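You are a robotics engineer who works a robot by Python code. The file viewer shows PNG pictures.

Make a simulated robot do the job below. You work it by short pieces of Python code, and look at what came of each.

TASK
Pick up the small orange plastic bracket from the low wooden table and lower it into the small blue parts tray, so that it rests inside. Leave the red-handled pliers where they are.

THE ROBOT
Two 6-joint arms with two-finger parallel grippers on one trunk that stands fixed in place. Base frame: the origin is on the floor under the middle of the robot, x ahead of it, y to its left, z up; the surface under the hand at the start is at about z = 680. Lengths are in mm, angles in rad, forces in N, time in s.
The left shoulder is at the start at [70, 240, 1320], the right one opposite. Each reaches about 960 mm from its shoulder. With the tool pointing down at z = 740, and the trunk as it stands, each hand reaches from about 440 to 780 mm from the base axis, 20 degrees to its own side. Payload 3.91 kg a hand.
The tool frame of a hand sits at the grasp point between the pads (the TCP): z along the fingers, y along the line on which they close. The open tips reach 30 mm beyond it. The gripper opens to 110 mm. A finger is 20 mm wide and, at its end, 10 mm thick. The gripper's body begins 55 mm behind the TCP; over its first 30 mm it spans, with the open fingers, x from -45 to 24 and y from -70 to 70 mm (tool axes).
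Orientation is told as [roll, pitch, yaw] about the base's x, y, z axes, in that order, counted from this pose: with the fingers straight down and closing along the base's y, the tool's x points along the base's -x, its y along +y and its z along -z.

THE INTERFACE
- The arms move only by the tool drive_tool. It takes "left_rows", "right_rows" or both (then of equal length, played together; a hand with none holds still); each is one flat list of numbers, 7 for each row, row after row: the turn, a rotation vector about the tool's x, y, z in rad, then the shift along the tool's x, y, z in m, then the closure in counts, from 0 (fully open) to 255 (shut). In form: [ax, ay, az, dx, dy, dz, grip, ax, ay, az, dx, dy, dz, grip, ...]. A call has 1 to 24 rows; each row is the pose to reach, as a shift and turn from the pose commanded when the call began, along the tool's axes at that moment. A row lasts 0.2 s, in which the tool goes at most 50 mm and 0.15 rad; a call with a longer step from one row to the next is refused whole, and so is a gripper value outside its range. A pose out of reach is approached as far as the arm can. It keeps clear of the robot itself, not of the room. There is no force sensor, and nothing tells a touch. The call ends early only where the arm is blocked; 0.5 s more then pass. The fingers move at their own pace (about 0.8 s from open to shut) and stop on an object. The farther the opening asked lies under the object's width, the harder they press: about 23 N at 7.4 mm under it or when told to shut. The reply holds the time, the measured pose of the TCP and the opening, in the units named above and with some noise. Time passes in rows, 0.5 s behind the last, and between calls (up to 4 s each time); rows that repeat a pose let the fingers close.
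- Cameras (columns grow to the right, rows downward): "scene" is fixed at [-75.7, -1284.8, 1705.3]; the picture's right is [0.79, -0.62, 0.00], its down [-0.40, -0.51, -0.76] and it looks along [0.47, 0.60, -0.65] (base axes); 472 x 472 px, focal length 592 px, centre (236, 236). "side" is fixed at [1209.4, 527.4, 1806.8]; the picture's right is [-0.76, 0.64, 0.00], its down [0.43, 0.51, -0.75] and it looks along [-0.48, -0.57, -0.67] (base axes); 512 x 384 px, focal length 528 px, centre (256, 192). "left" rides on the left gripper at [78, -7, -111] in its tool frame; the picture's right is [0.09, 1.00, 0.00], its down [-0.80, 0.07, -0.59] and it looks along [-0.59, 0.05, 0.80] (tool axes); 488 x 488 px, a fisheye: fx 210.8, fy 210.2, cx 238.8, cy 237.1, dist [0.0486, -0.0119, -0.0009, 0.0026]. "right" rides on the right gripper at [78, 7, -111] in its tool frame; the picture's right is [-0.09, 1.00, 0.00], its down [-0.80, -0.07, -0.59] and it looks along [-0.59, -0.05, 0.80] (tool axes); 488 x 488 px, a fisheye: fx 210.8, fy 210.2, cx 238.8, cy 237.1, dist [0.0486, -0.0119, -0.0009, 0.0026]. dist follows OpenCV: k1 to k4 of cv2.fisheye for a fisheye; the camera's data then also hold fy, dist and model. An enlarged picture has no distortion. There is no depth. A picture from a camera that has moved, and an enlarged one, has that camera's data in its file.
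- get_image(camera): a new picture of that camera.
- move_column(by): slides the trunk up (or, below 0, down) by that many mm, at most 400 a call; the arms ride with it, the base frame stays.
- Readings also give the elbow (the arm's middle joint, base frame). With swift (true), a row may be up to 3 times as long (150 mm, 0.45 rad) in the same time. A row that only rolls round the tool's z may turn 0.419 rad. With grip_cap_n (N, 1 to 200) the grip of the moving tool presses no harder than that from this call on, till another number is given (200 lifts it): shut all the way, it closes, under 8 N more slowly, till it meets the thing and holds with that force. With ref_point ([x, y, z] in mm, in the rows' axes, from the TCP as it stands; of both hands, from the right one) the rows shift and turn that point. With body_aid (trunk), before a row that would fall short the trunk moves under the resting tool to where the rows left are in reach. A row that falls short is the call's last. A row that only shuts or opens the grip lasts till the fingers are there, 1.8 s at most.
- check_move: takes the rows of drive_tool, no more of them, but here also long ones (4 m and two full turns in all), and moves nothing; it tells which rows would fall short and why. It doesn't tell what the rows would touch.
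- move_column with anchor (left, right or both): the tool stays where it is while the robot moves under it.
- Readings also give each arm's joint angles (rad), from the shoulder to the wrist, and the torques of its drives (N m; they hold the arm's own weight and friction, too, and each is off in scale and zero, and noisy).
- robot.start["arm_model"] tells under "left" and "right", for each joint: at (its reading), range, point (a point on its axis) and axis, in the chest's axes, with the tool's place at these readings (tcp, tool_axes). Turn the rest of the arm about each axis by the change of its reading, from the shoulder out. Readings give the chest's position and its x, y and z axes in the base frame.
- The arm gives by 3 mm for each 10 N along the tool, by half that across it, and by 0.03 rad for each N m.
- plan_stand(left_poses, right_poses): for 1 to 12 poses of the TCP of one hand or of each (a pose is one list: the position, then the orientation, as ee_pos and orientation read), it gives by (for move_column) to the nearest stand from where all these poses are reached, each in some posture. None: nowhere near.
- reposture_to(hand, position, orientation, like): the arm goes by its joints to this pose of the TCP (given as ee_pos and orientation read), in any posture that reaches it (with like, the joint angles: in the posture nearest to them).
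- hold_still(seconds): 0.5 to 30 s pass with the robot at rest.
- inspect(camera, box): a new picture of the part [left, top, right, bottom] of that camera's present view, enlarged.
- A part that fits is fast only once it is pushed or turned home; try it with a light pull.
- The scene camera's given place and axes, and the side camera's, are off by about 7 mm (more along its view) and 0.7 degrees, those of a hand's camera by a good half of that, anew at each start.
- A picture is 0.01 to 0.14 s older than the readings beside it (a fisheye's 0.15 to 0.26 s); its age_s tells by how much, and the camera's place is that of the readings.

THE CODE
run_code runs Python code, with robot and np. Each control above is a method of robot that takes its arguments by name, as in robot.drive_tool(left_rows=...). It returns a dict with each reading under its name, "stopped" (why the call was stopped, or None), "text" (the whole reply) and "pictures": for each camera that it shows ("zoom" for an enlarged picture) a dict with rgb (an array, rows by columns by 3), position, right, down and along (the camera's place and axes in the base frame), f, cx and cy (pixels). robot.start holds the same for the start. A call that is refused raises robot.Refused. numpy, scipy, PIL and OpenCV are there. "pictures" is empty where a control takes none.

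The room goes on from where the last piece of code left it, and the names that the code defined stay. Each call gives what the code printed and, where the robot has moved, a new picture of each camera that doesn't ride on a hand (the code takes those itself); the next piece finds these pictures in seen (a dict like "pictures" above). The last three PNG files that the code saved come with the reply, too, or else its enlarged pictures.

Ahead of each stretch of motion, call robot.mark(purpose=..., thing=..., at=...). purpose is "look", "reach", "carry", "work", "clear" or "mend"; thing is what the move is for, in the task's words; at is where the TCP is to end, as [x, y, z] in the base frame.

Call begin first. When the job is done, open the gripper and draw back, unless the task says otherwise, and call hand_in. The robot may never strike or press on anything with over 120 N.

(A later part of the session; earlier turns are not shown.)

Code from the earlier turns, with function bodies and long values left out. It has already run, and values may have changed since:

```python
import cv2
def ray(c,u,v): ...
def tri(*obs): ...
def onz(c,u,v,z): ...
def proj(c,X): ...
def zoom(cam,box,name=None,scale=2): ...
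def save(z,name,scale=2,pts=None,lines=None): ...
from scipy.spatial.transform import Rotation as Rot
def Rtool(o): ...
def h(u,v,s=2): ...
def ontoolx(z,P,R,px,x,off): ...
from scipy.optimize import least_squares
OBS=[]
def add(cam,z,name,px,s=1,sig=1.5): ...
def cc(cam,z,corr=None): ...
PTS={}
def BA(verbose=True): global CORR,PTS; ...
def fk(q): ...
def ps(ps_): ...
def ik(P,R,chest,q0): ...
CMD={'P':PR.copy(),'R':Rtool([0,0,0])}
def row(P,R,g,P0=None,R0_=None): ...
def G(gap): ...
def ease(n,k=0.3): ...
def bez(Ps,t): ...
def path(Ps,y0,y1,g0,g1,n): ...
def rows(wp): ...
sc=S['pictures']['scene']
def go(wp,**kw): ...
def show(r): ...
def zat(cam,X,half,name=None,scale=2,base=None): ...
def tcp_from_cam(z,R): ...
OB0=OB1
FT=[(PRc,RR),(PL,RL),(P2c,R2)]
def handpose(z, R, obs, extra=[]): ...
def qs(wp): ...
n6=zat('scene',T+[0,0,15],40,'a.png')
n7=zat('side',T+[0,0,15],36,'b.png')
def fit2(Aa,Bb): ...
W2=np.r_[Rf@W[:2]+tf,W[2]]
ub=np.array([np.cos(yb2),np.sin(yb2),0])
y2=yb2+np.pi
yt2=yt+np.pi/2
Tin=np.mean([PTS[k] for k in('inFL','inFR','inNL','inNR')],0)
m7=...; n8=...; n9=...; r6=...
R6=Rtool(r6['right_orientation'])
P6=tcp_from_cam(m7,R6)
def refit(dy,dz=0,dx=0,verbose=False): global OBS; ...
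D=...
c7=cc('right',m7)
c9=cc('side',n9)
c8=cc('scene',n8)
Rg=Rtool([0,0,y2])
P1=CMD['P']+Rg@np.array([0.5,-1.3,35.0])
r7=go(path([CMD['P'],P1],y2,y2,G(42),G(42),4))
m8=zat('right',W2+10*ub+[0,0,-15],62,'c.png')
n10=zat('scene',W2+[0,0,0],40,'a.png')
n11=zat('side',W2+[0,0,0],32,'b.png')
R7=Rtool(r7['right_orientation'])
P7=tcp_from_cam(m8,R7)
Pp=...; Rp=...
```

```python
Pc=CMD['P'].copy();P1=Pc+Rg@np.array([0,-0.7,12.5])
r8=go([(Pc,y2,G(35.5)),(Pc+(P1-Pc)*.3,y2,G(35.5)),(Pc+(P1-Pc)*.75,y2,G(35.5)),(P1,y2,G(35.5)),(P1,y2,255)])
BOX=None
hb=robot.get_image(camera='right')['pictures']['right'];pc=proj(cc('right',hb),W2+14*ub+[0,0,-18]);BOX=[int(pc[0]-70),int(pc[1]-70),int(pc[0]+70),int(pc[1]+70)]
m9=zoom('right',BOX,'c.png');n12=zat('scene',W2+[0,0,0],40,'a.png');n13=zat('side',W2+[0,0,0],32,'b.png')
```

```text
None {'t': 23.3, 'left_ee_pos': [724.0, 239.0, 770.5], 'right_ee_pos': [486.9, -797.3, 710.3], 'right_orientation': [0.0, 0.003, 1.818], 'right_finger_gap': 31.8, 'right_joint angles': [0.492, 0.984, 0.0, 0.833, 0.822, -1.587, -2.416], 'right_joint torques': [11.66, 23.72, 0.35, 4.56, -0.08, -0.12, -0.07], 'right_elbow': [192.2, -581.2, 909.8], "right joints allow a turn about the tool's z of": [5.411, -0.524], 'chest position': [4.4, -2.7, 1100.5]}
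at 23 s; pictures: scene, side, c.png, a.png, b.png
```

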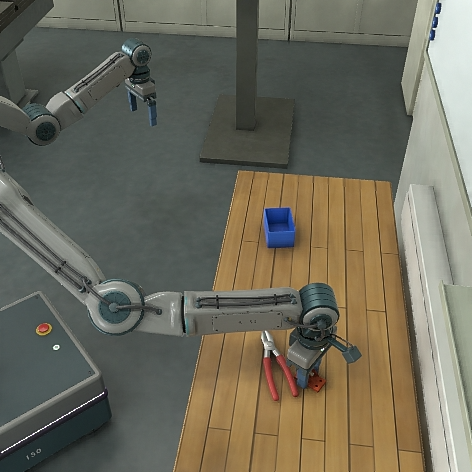

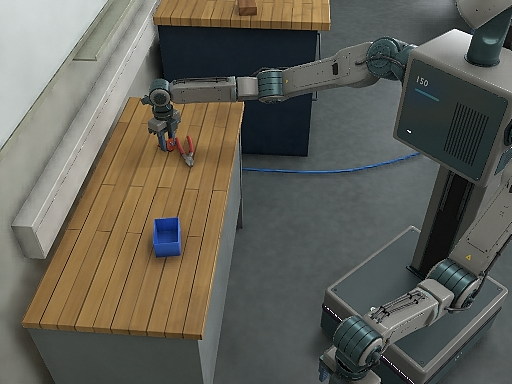

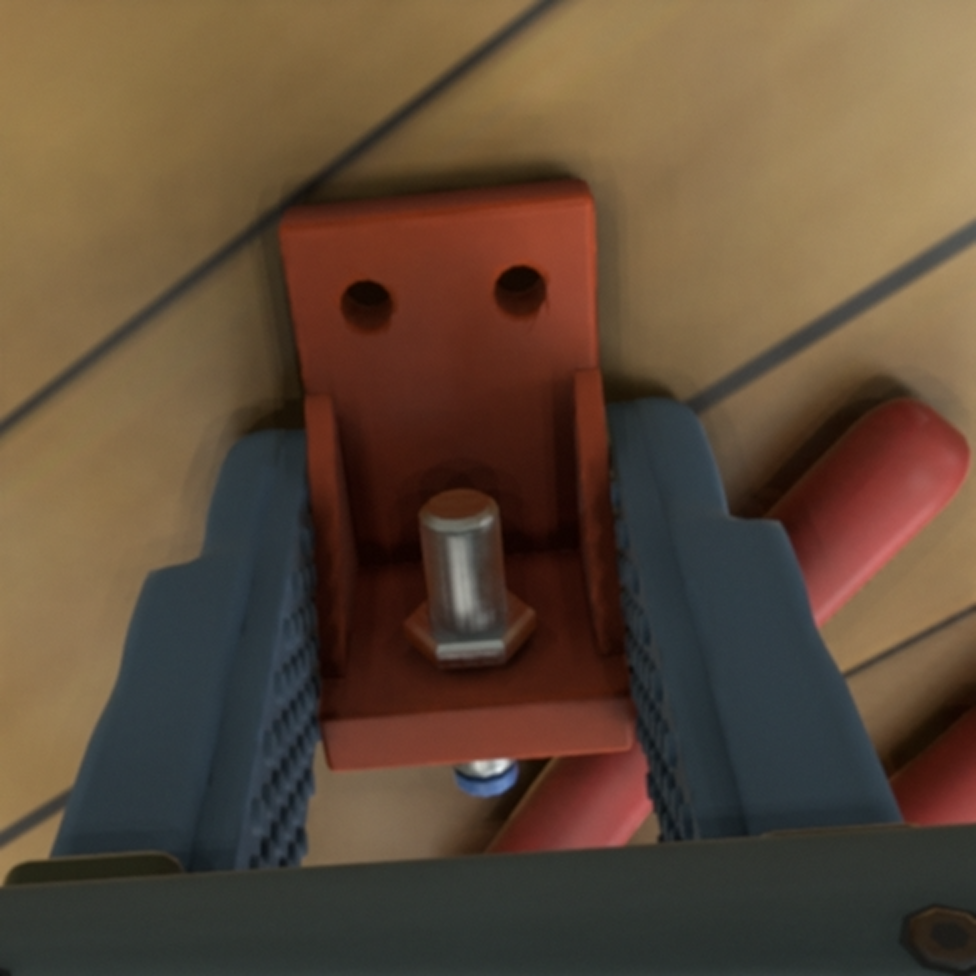

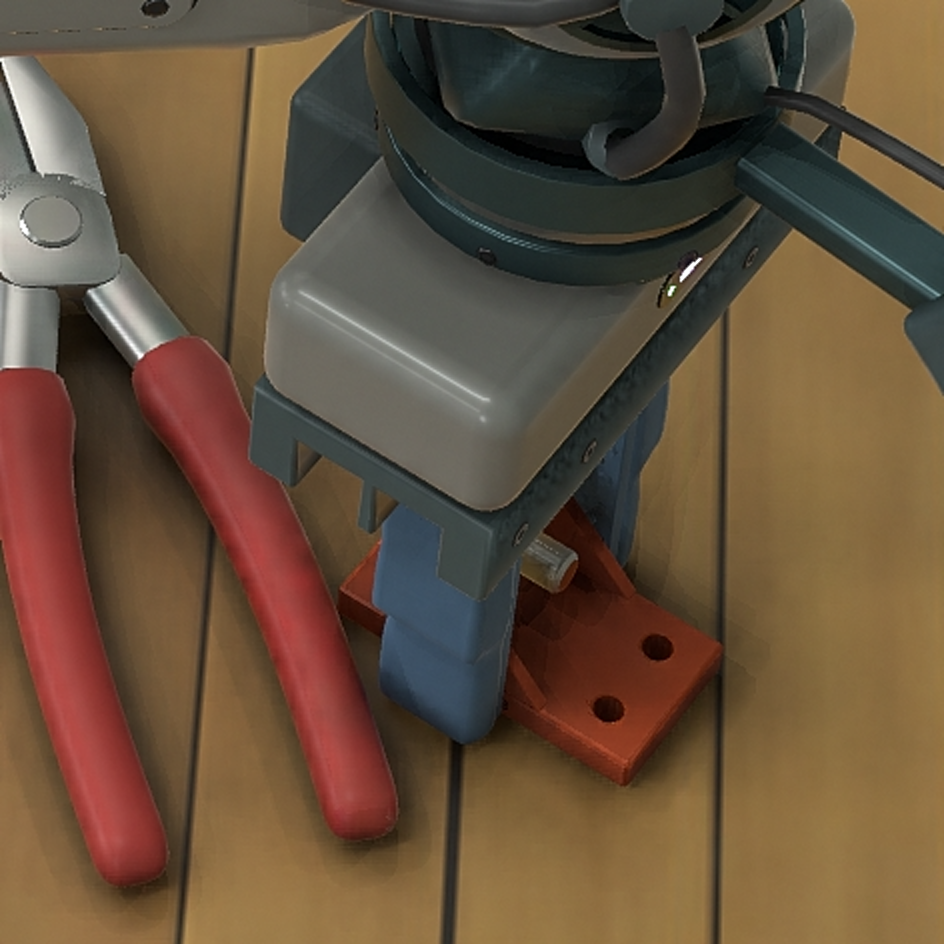

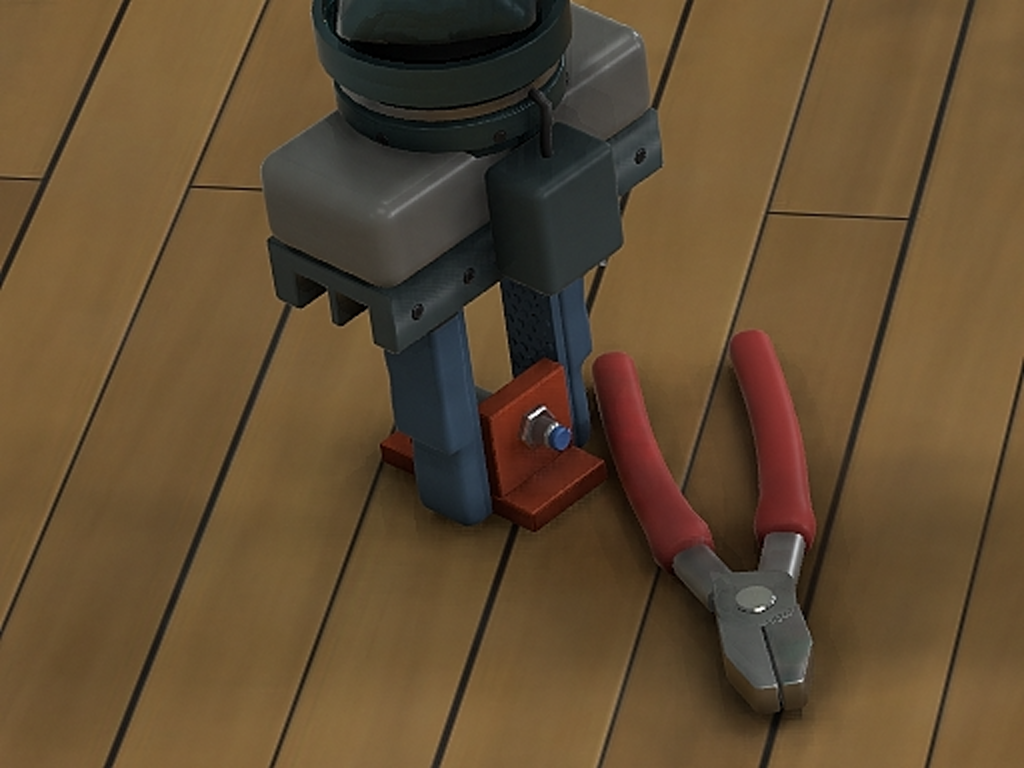

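```python
ZG=CMD['P'][2]
Pl=CMD['P']+np.array([5,1,25.])
robot.mark(purpose='carry',thing='small orange plastic bracket into the small blue parts tray',at=[float(Tin[0]),float(Tin[1]),713.])
r9=go(path([CMD['P'],Pl],y2,y2,255,255,4))
m10=zoom('right',BOX,'c.png');n14=zat('scene',W2+[0,0,15],40,'a.png')
def shift(a,b,box):
    l,t,r_,b_=box;A=cv2.cvtColor(a['rgb'],cv2.COLOR_RGB2GRAY).astype(np.float32);Bm=cv2.cvtColor(b['rgb'],cv2.COLOR_RGB2GRAY).astype(np.float32)
    m=cv2.matchTemplate(Bm[t-20:b_+20,l-20:r_+20],A[t:b_,l:r_],cv2.TM_CCOEFF_NORMED);_,v,_,p=cv2.minMaxLoc(m);return p[0]-20,p[1]-20,round(v,2)
print(shift(m9,m10,(160,125,285,175)),shift(m9,m10,(195,240,275,340)))
```

```text
None {'t': 24.6, 'left_ee_pos': [724.0, 239.1, 770.6], 'right_ee_pos': [492.1, -797.8, 734.3], 'right_orientation': [0.0, 0.003, 1.82], 'right_finger_gap': 31.8, 'right_joint angles': [0.515, 1.0, 0.0, 0.862, 0.82, -1.635, -2.4], 'right_joint torques': [12.55, 23.39, 0.31, 4.57, -0.07, -0.21, -0.02], 'right_elbow': [195.9, -588.0, 917.6], "right joints allow a turn about the tool's z of": [5.411, -0.524], 'chest position': [4.3, -2.6, 1100.5]}
(0, 2, 0.88) (0, 0, 0.98)
at 25 s; pictures: scene, side, c.png, a.png
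```

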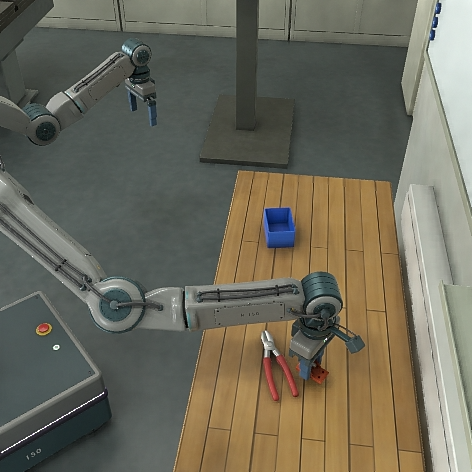

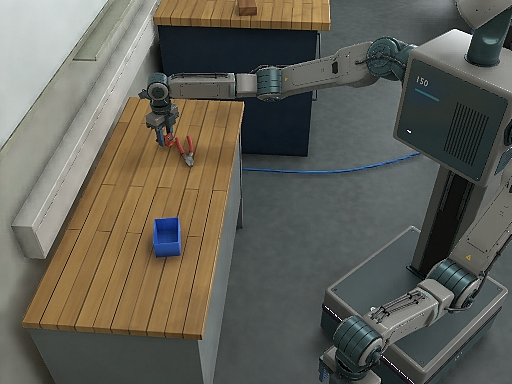

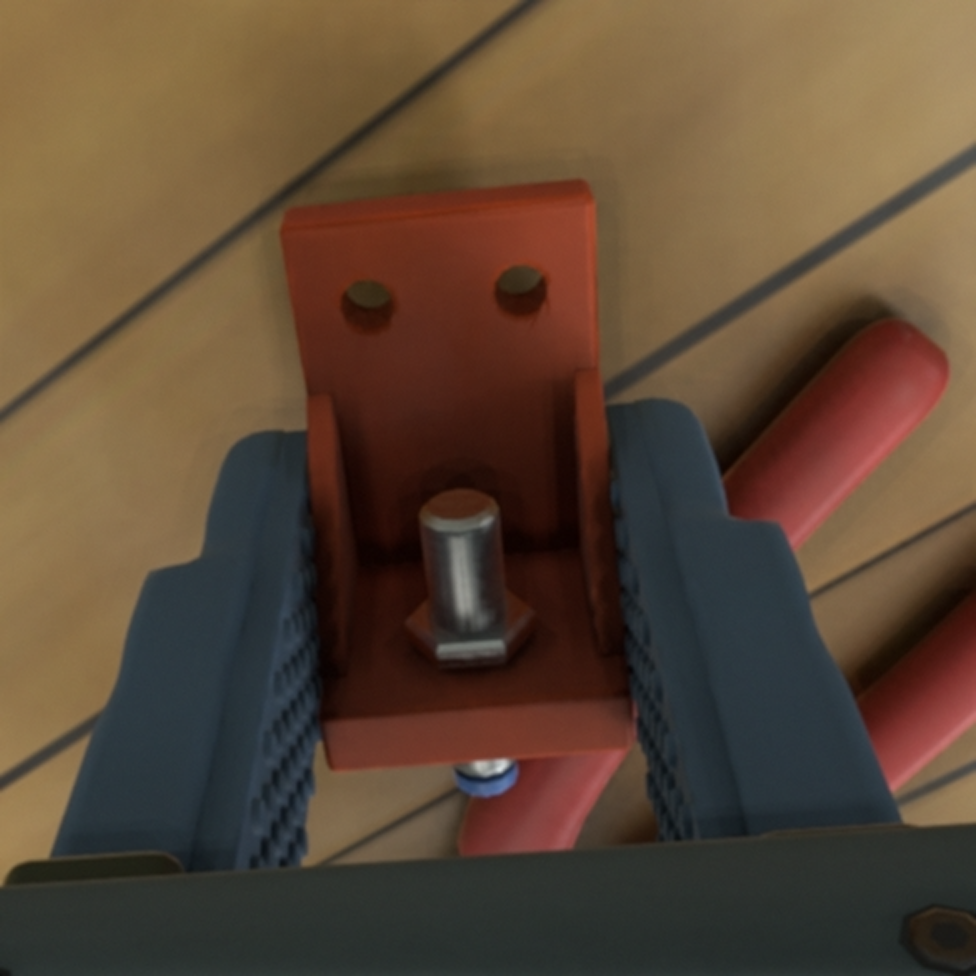

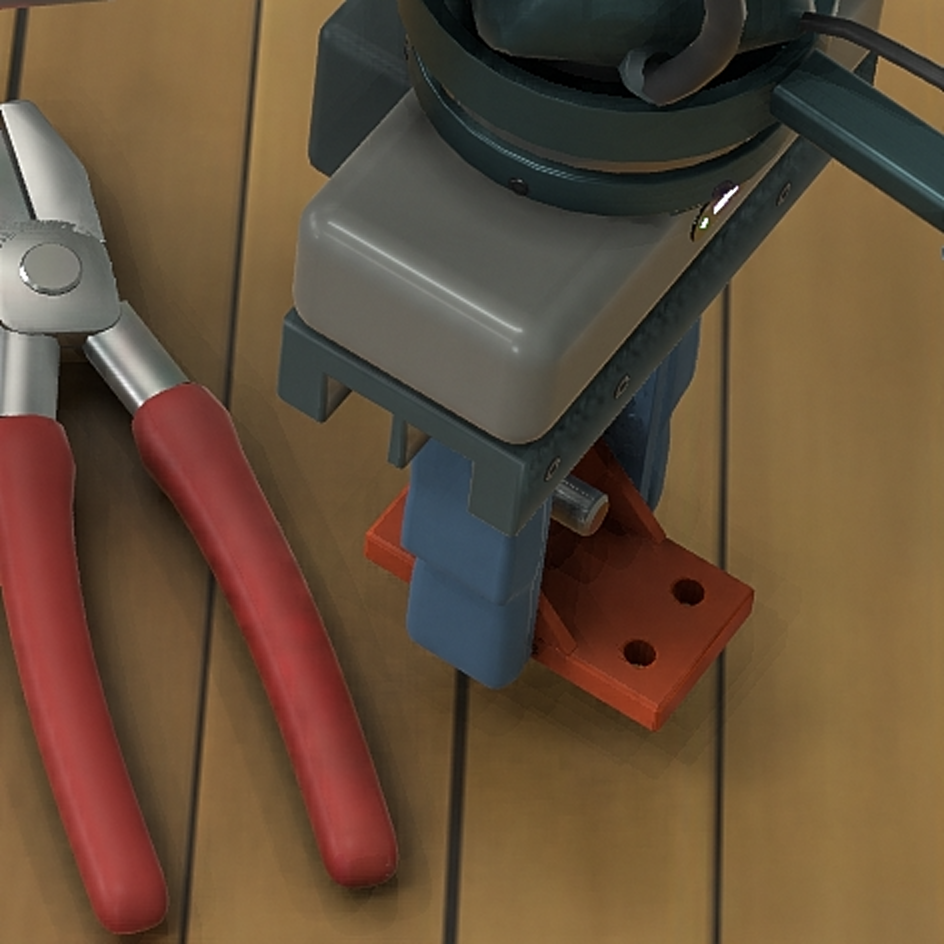

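```python
R9=Rtool(r9['right_orientation']);P9=tcp_from_cam(m10,R9)
Pp,Rp=handpose(m10,R9,[],[]) if False else (P9,R9)
# bracket in the tool frame: fit a shift and pitch of its earlier tool-frame points
BT={k:R7.T@(PTS[k]-P7) for k in D}
def brfit(z,R,obs):
    c=cc('right',z);P=tcp_from_cam(z,R)
    f=lambda x,k:Rot.from_rotvec(x[3:]).as_matrix()@BT[k]+x[:3]
    s=least_squares(lambda x:np.concatenate([proj(c,P+R@f(x,k))-h(*p) for k,p in obs]+[x[3:]/0.01]),np.zeros(6),x_scale=[1,1,1,.01,.01,.01])
    print(s.x.round(3),np.abs(s.fun).max().round(1));return {k:f(s.x,k) for k in BT}
BH=brfit(m10,R9,[('Bhole1',(369,307)),('Bhole2',(521,290)),('Bc1',(281,228)),('Bc2',(592,197)),('Btop1',(331,770)),('Btop2',(323,721)),('Btop3',(633,697)),('Btop4',(632,748))])
for k in BH: print(k,BH[k].round(1))
bc=(BH['Bc1']+BH['Bc4'])/2;print('centre',bc)
Rt=Rtool([0,0,yt2])
Pa=Tin-Rt@np.array([bc[0],0,0])+[2.3,-1.2,0];Pa[2]=777.
P0=CMD['P'].copy()
wp=path([P0,P0+[35,25,35],[670,-660,785],Pa+[-5,-60,8],Pa],y2,yt2,255,255,20)
for P,y,g in wp: print(P.round(0),round(y,2),end=' | ')
ck=robot.check_move(right_rows=rows(wp+[(np.r_[Pa[:2],711.],yt2,255)]))['text'];print(ck)
if 'every row is in reach' in ck and np.abs(bc[0]-4.5)<3:
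    r10=go(wp)
    m11=zoom('right',BOX);print(shift(m9,m11,(160,125,285,175)),shift(m9,m11,(195,240,275,340)))
    m12=zat('right',Tin+[0,0,0],85,'c.png');n15=zat('scene',Tin+[0,0,5],40,'a.png');n16=zat('side',Tin+[0,0,5],32,'b.png')
```

```text
[-1.1490e+00 -9.6000e-01 -1.3352e+01 -7.0000e-03  4.0000e-03  3.0000e-03] 1.4
Bhole1 [24.9 -8.1 26.1]
Bhole2 [25.   8.2 26.1]
Bc1 [ 33.6 -15.8  27.1]
Bc2 [33.7 15.9 26.9]
Bc4 [-26.   16.1  26.7]
Btop1 [-14.4 -15.6  -3.1]
Btop2 [ -7.5 -15.3  -3.5]
Btop3 [-7.5 16.4 -2.6]
Btop4 [-14.6  16.3  -3. ]
centre [ 3.8097086   0.15086104 26.936185  ]
[ 497. -797.  736.] 1.82 | [ 503. -793.  741.] 1.83 | [ 513. -785.  746.] 1.86 | [ 527. -773.  752.] 1.89 | [ 545. -756.  758.] 1.93 | [ 566. -735.  764.] 1.97 | [ 588. -710.  769.] 2.03 | [ 609. -685.  773.] 2.08 | [ 628. -658.  776.] 2.13 | [ 647. -630.  778.] 2.18 | [ 665. -602.  780.] 2.24 | [ 681. -573.  781.] 2.29 | [ 696. -543.  781.] 2.34 | [ 709. -513.  782.] 2.39 | [ 720. -484.  781.] 2.44 | [ 727. -460.  780.] 2.48 | [ 732. -441.  779.] 2.51 | [ 735. -428.  778.] 2.53 | [ 736. -419.  777.] 2.55 | [ 736. -417.  777.] 2.55 | every row is in reach
None {'t': 29.0, 'left_ee_pos': [724.0, 239.4, 770.4], 'right_ee_pos': [734.3, -415.1, 779.5], 'right_orientation': [-0.002, -0.005, 2.548], 'right_finger_gap': 31.8, 'right_joint angles': [0.897, 0.288, 0.0, 1.0, 0.192, -1.913, -2.71], 'right_joint torques': [23.31, 5.28, 0.44, 6.87, -0.09, -0.07, -0.02], 'right_elbow': [391.4, -355.8, 871.9], "right joints allow a turn about the tool's z of": [5.585, -0.175], 'chest position': [5.6, -0.9, 1099.5]}
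(1, 7, 0.71) (0, 0, 0.96)
at 29 s; pictures: scene, side, c.png, a.png, b.png
```

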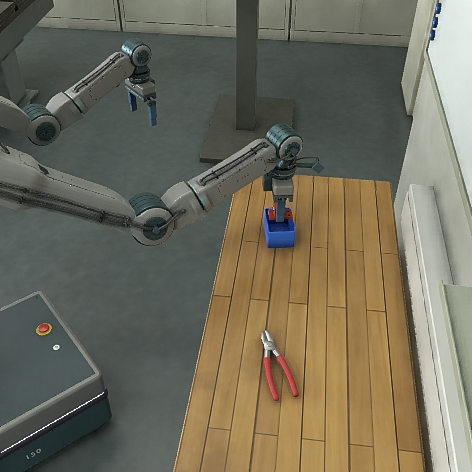

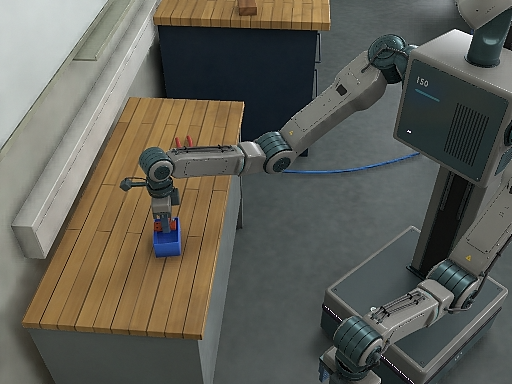

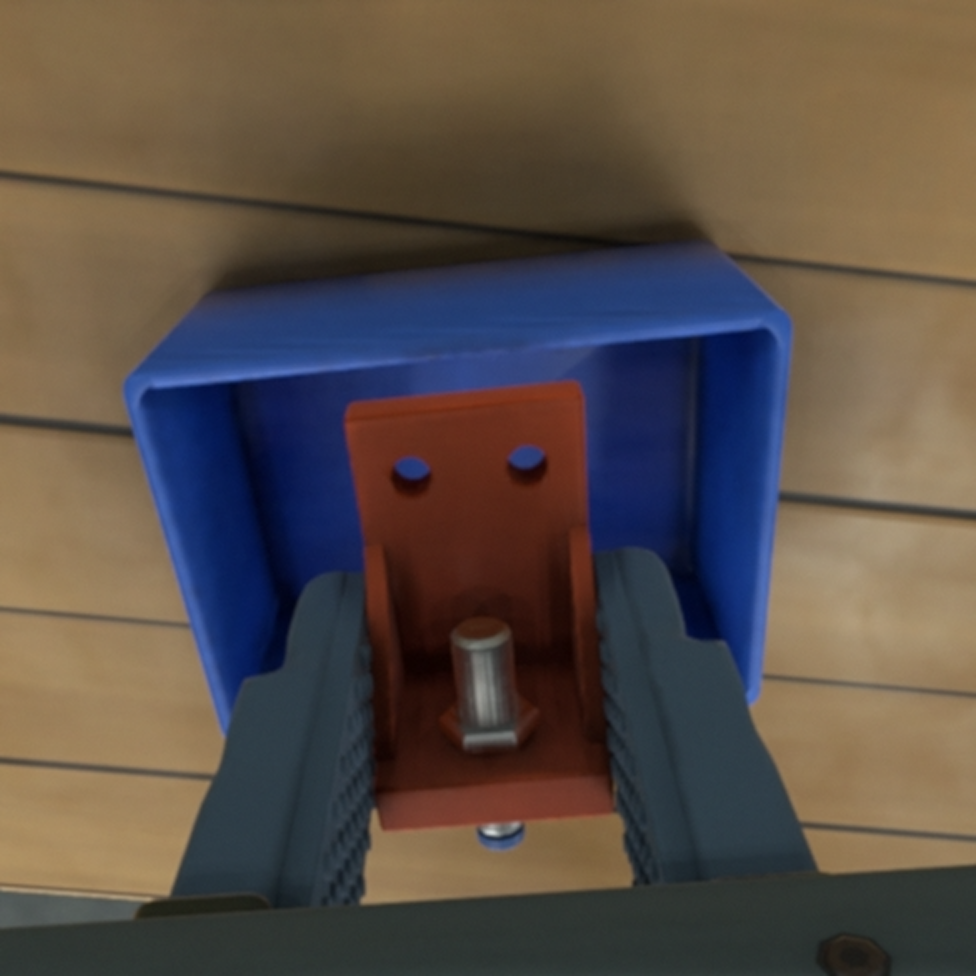

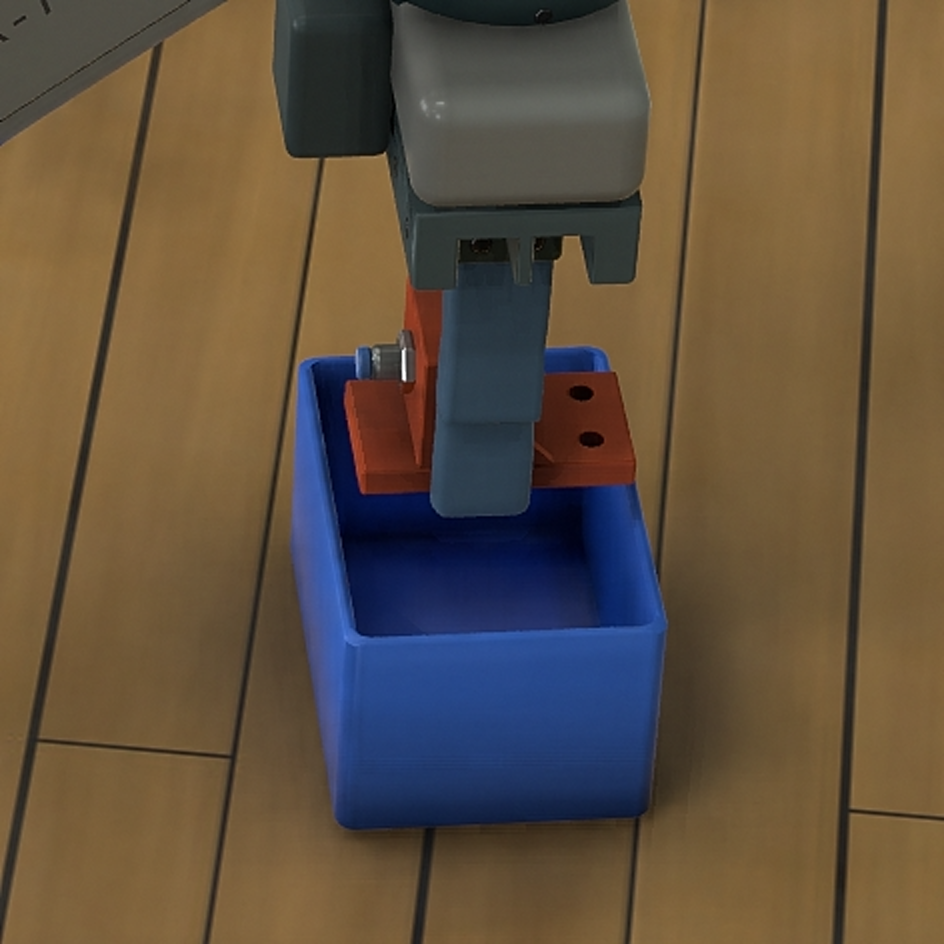

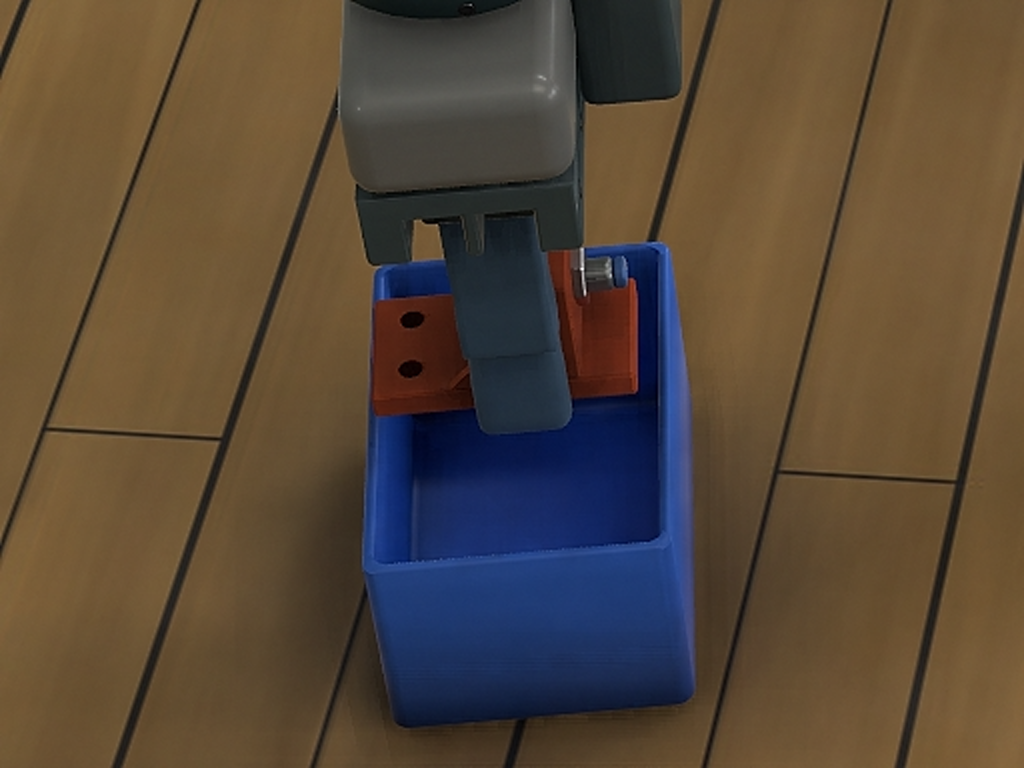

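```python
cs,cd,chd=cc('scene',n15),cc('side',n16),cc('right',m12)
def t2(a,b,c=None):
    o=[(cs,*h(*a)),(cd,*h(*b))]+([(chd,*h(*c))] if c else []);return tri(*o)
tr={'NL':t2((357,636),(658,250)),'NR':t2((656,624),(383,270)),'FL':t2((312,364),(661,540)),'FR':t2((594,352),(376,562))}
for k,v in tr.items(): print(k,v)
C0=np.mean([v[0] for v in tr.values()],0)
dl=(tr['FL'][0]+tr['FR'][0]-tr['NL'][0]-tr['NR'][0]);dl[2]=0;dl/=np.linalg.norm(dl);dsx=np.array([dl[1],-dl[0],0]);print(C0,np.degrees(np.arctan2(dl[1],dl[0])))
def tf_(X): return np.array([(X-C0)@dsx,(X-C0)@dl,X[2]-C0[2]]).round(1)
for k,v in tr.items(): print(k,tf_(v[0]))
for k,a,b,c in [('hole far',(581,393),(410,369),(411,476)),('hole near',(591,439),(412,319),(527,464)),('cNR',(635,463),(374,300),(585,395)),('cFR',(616,373),(373,400),(345,421)),('cNL',(359,473),(635,279),None),('cFL',(345,382),(637,375),None)]:
    X,e=t2(a,b);print(k,tf_(X),e,(tf_(t2(a,b,c)[0]),t2(a,b,c)[1]) if c else '')
# hand camera alone: the near long wall's inner edge at rim height, in the tool frame
R10=Rtool(r10['right_orientation']);P10=tcp_from_cam(m12,R10)
for p in [(141,392),(300,373),(600,343),(776,328)]:
    X=onz(chd,*h(*p),C0[2]);print('rim inner',(R10.T@(X-P10)).round(1))
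BH2=brfit(m12,R10,[('Bhole1',(411,476)),('Bhole2',(527,464)),('Bc1',(345,421)),('Bc2',(585,395)),('Btop1',(382,830)),('Btop2',(376,795)),('Btop3',(613,777)),('Btop4',(613,812))])
print({k:BH2[k].round(1) for k in('Bc1','Bc2','Bc4')})
# tray floor: inner bottom corners
print('floor',onz(cs,*h(583,537),680),tf_(onz(cs,*h(583,537),680)),tf_(onz(cs,*h(583,537),678)))
for zf in (678,679,680,681,682):
    print(zf,tf_(onz(cc('scene',n6),*h(580,566),zf)),tf_(onz(cc('side',n7),*h(434,452),zf)))
```

```text
NL (array([ 684.1, -438.6,  732.6]), [0.3, 0.3])
NR (array([ 737.7, -475.2,  732.9]), [0.4, 0.4])
FL (array([ 736.6, -360.7,  732.6]), [0.0, 0.0])
FR (array([ 789.7, -396.7,  733. ]), [0.2, 0.2])
[ 737.025 -417.8    732.775] 56.25079500510708
NL [-32.5 -46.7  -0.2]
NR [ 32.5 -47.4   0.1]
FL [-32.1  47.2  -0.2]
FR [32.1 46.8  0.2]
hole far [22.5  6.8 20.9] [0.4, 0.4] (array([21.9,  7.9, 21.5]), [1.1, 0.9, 1.5])
hole near [22.4 -9.2 21. ] [0.3, 0.3] (array([21.8, -8.2, 21.4]), [1.0, 0.9, 1.4])
cNR [ 31.1 -17.1  20.3] [0.5, 0.5] (array([ 30.5, -16.3,  20.7]), [0.9, 1.2, 1.5])
cFR [31.1 14.6 19.8] [0.1, 0.1] (array([30.4, 15.7, 20.5]), [1.4, 0.8, 1.9])
cNL [-29.2 -16.7  20.5] [0.5, 0.5] 
cFL [-29.   14.5  20.6] [0.1, 0.1] 
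rim inner [ 34.3 -49.9  47.1]
rim inner [ 34.9 -25.1  47.1]
rim inner [35.  20.2 47. ]
rim inner [34.8 45.9 46.9]
[-1.0530e+00 -1.2720e+00 -1.3519e+01 -6.0000e-03  5.0000e-03  4.0000e-03] 1.9
{'Bc1': array([ 33.7, -16.1,  26.9]), 'Bc2': array([33.8, 15.6, 26.7]), 'Bc4': array([-25.9,  15.7,  26.6])}
floor [ 788.9 -398.5  680. ] [ 32.4  44.9 -52.8] [ 32.9  47.2 -54.8]
678 [ 32.5  49.6 -54.8] [ 31.5 -48.7 -54.8]
679 [ 32.3  48.4 -53.8] [ 31.4 -47.7 -53.8]
680 [ 32.   47.3 -52.8] [ 31.2 -46.7 -52.8]
681 [ 31.9  46.1 -51.8] [ 31.  -45.8 -51.8]
682 [ 31.6  44.9 -50.8] [ 30.9 -44.8 -50.8]
at 29 s; pictures: none, as the robot has not moved
```

```python
Pc=CMD['P'].copy();P1=Pc+Rt@np.array([-0.8,-0.5,20.0])
r11=go([(Pc+Rt@np.array([-0.8,-0.5,3]),yt2,255),(Pc+Rt@np.array([-0.8,-0.5,9]),yt2,255),(Pc+Rt@np.array([-0.8,-0.5,16]),yt2,255),(P1,yt2,255)])
m13=zat('right',Tin+[0,0,0],90,'c.png');n17=zat('scene',Tin+[0,0,5],40,'a.png');n18=zat('side',Tin+[0,0,5],32,'b.png')
```

```text
None {'t': 30.2, 'left_ee_pos': [724.1, 239.3, 770.4], 'right_ee_pos': [734.3, -414.4, 760.7], 'right_orientation': [-0.002, -0.005, 2.548], 'right_finger_gap': 31.8, 'right_joint angles': [0.878, 0.281, 0.0, 0.981, 0.192, -1.874, -2.71], 'right_joint torques': [23.36, 5.21, 0.37, 6.73, -0.1, -0.04, -0.07], 'right_elbow': [384.7, -353.9, 864.0], "right joints allow a turn about the tool's z of": [5.585, -0.175], 'chest position': [5.6, -0.9, 1099.5]}
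at 30 s; pictures: scene, side, c.png, a.png, b.png
```

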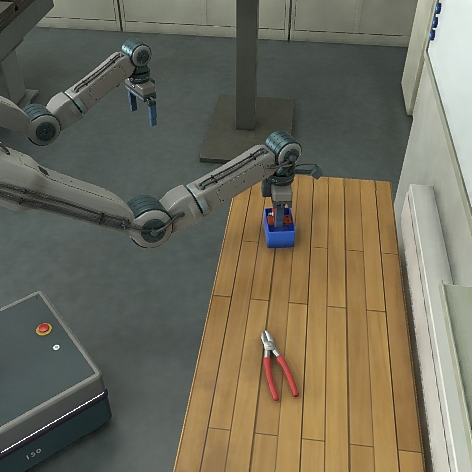

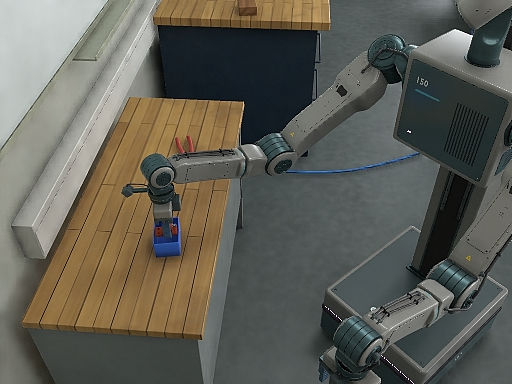

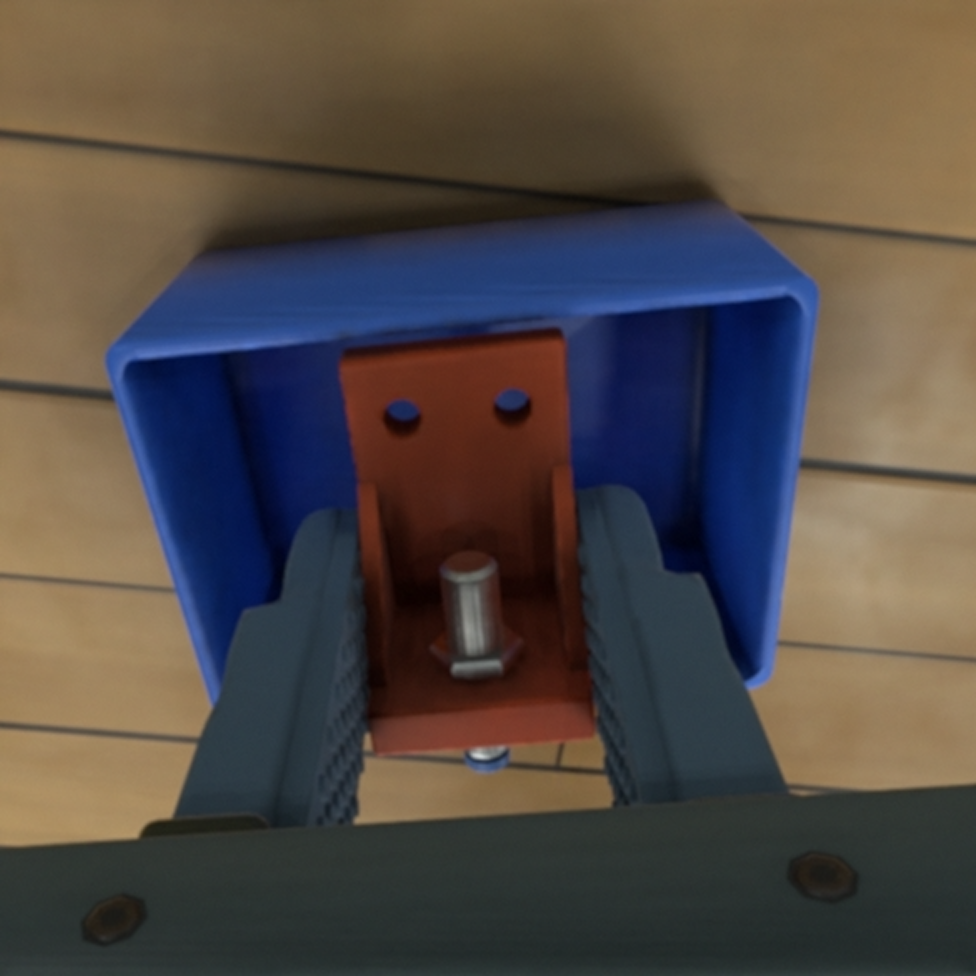

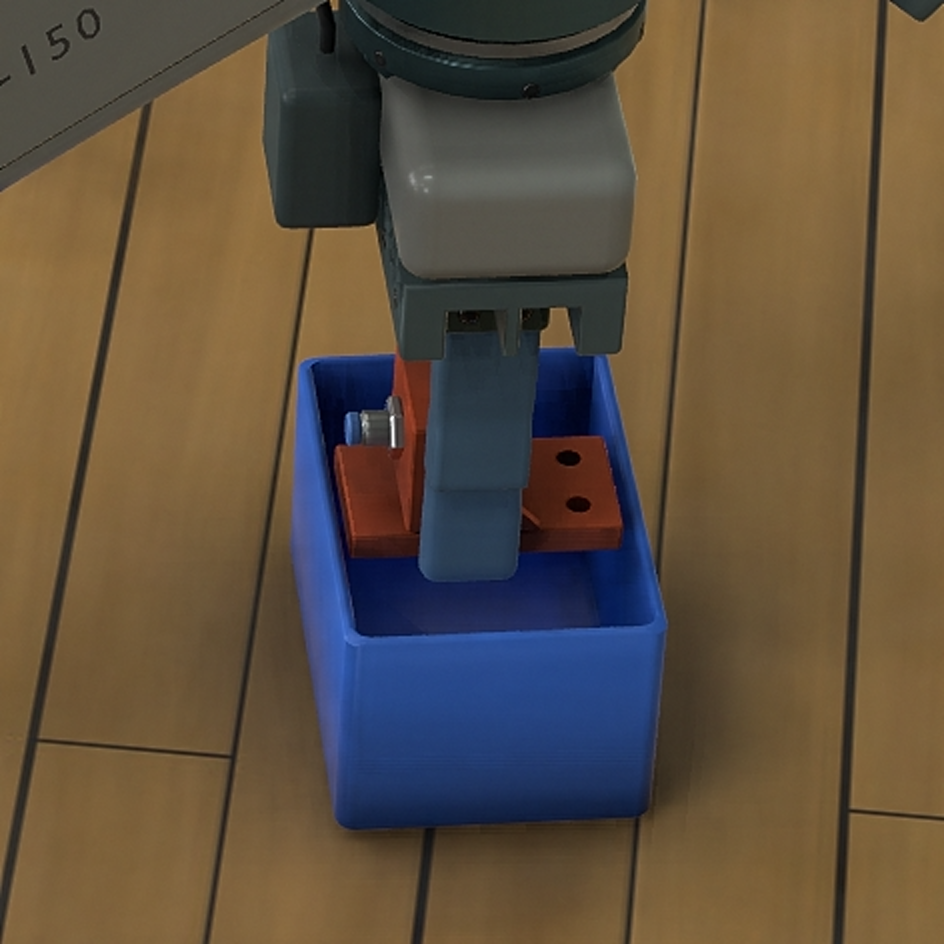

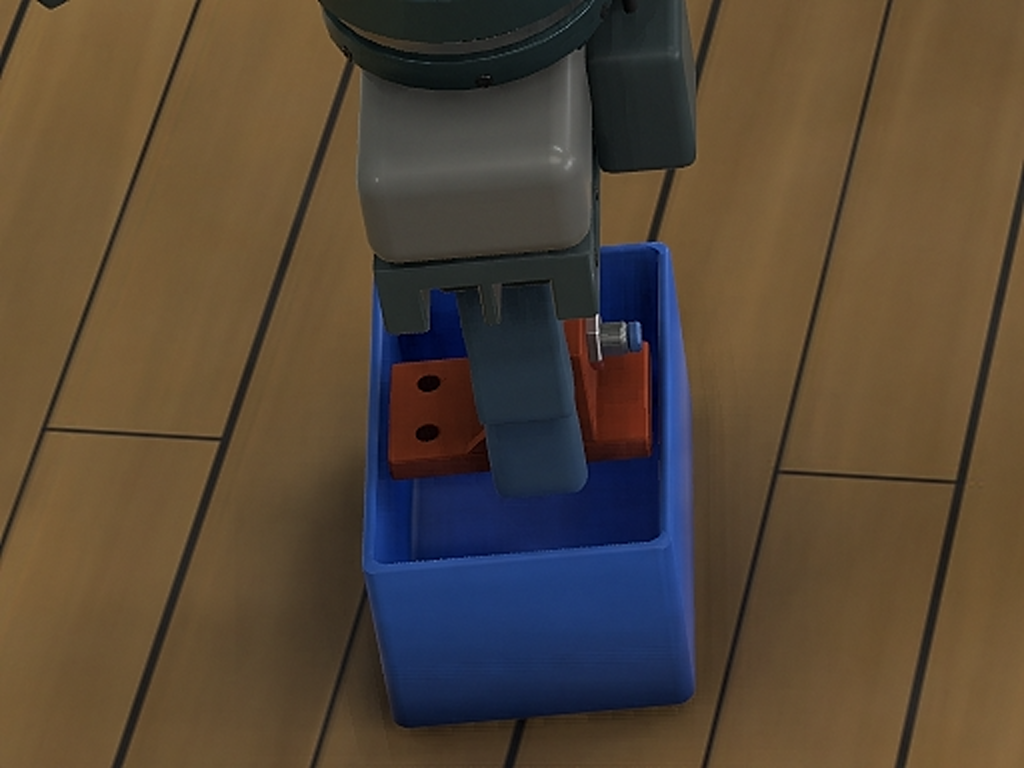

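```python
cs,cd=cc('scene',n17),cc('side',n18)
hh=[tf_(t2(a,b)[0]) for a,b in [((568,458),(427,432)),((578,504),(428,383))]];print(hh)
hm=np.mean(hh,0);offx=hm[0]-22.45+0.95;left=67.2-(20.95-hm[2]);print('offset',offx,'left',left)
Pc=CMD['P'].copy();P1=Pc+Rt@np.array([float(np.clip(-offx*.6,-1,1)),0,left])
if 44<left<51:
    r12=go([(Pc+(P1-Pc)*s,yt2,255) for s in (.08,.26,.48,.68,.84,.95,1)])
    m14=zat('right',Tin+[0,0,-20],110,'c.png');n19=zat('scene',Tin+[0,0,5],40,'a.png');n20=zat('side',Tin+[0,0,5],32,'b.png')
    m15=zoom('right',BOX);print(shift(m11,m15,(195,240,275,340)))
```

```text
[array([21. ,  8.4,  1.3]), array([21.1, -7.5,  1.2])]
offset -0.4499999999999986 left 47.5
None {'t': 31.9, 'left_ee_pos': [723.1, 240.4, 769.9], 'right_ee_pos': [732.9, -415.2, 715.1], 'right_orientation': [-0.001, 0.004, 2.548], 'right_finger_gap': 31.8, 'right_joint angles': [0.845, 0.272, 0.0, 0.913, 0.182, -1.768, -2.717], 'right_joint torques': [20.17, 3.99, 0.24, 4.83, 0.02, -0.12, -0.11], 'right_elbow': [378.8, -349.4, 853.7], "right joints allow a turn about the tool's z of": [5.585, -0.175], 'chest position': [2.8, 0.8, 1100.0]}
(0, 0, 0.98)
at 32 s; pictures: scene, side, c.png, a.png, b.png
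```

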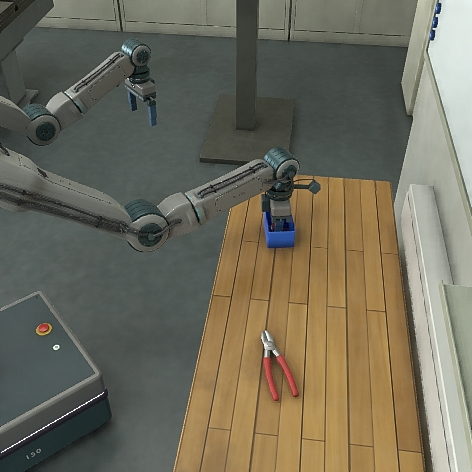

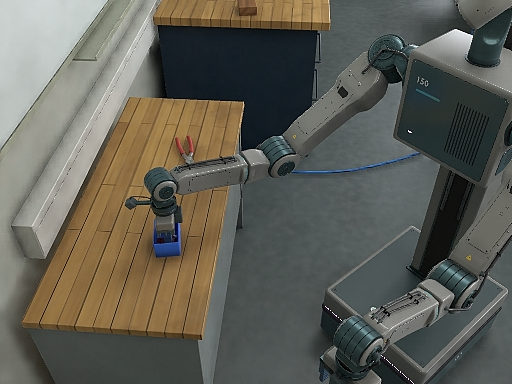

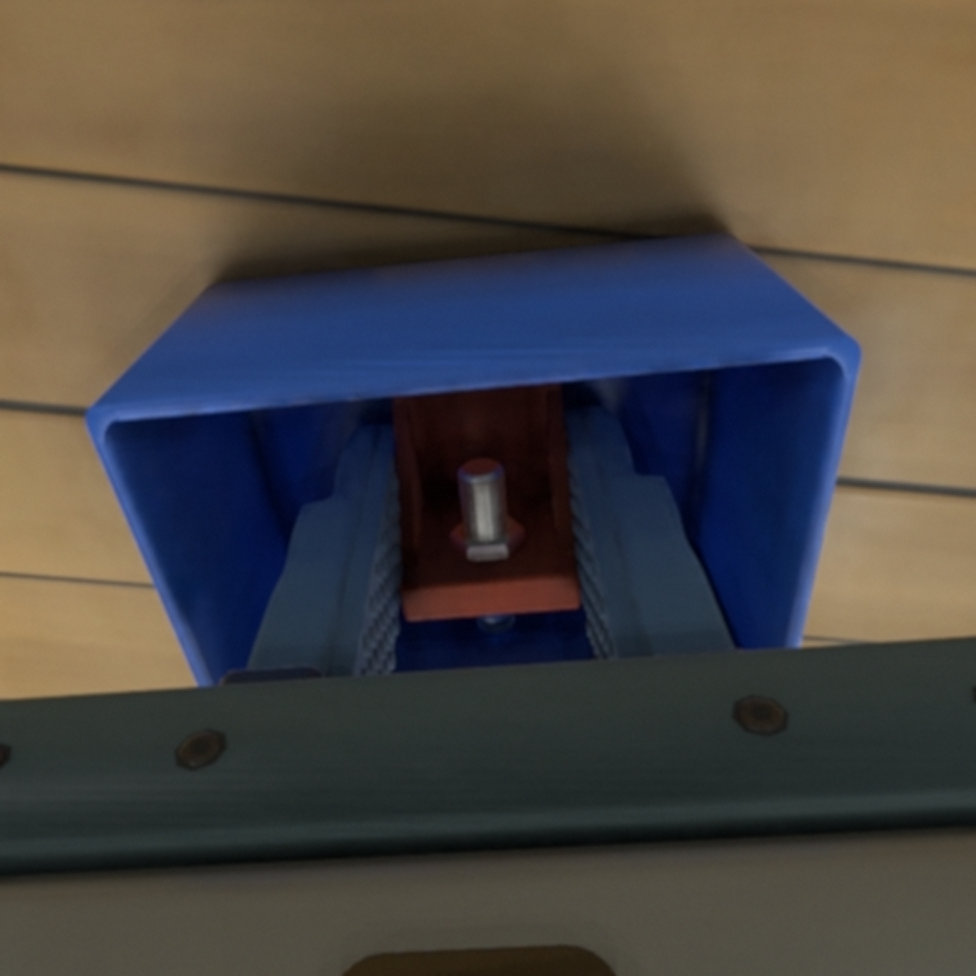

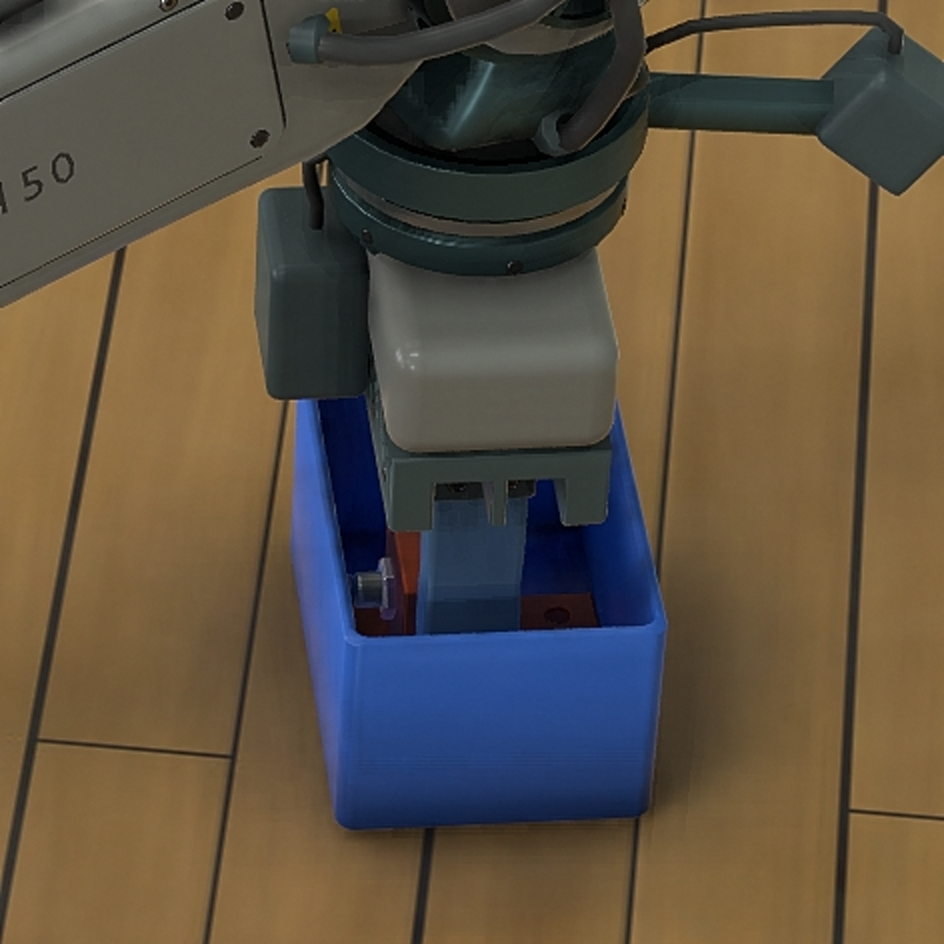

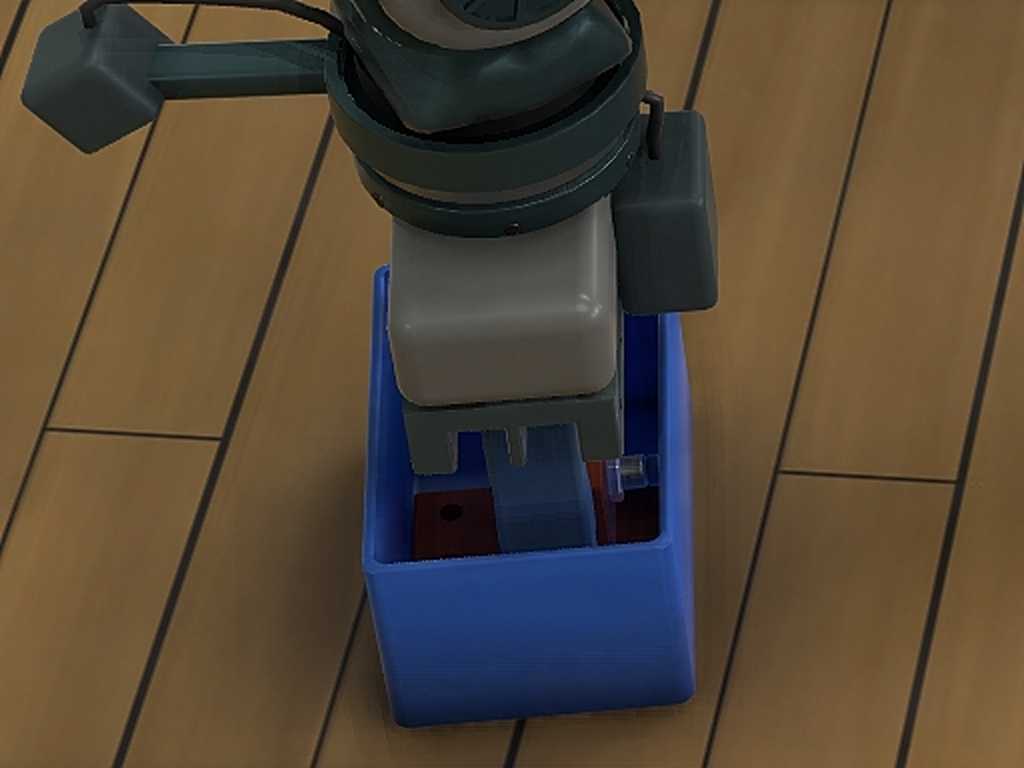

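```python
Pc=CMD['P'].copy()
for zt in (828,820,812,803):
    Pu=np.r_[Pc[:2],zt]
    wp=[(Pc,yt2,G(44))]+[(Pc+(Pu-Pc)*s,yt2,G(44)) for s in (.04,.15,.33,.55,.76,.92,1)]
    ck=robot.check_move(right_rows=rows(wp))['text'];print(zt,ck)
    if 'every row is in reach' in ck: break
robot.mark(purpose='clear',thing='small orange plastic bracket in the small blue parts tray',at=[float(a) for a in Pu])
r13=go(wp)
m16=zat('right',Tin+[0,0,-20],70,'c.png');n21=zat('scene',Tin+[0,0,5],40,'a.png');n22=zat('side',Tin+[0,0,5],32,'b.png')
d=np.abs(seen['scene']['rgb'][325:405,255:300].astype(int)-sc['rgb'][325:405,255:300].astype(int));print(d.mean())
```

```text
828 every row is in reach
None {'t': 34.4, 'left_ee_pos': [723.6, 239.6, 769.7], 'right_ee_pos': [735.3, -414.7, 830.4], 'right_orientation': [-0.001, 0.004, 2.548], 'right_finger_gap': 43.8, 'right_joint angles': [0.946, 0.29, 0.0, 1.052, 0.185, -2.007, -2.707], 'right_joint torques': [24.1, 4.93, 0.28, 6.0, -0.19, -0.23, -0.13], 'right_elbow': [401.0, -356.4, 889.5], "right joints allow a turn about the tool's z of": [5.585, -0.175], 'chest position': [4.5, -0.1, 1100.6]}
7.012777777777778
at 34 s; pictures: scene, side, c.png, a.png, b.png
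```

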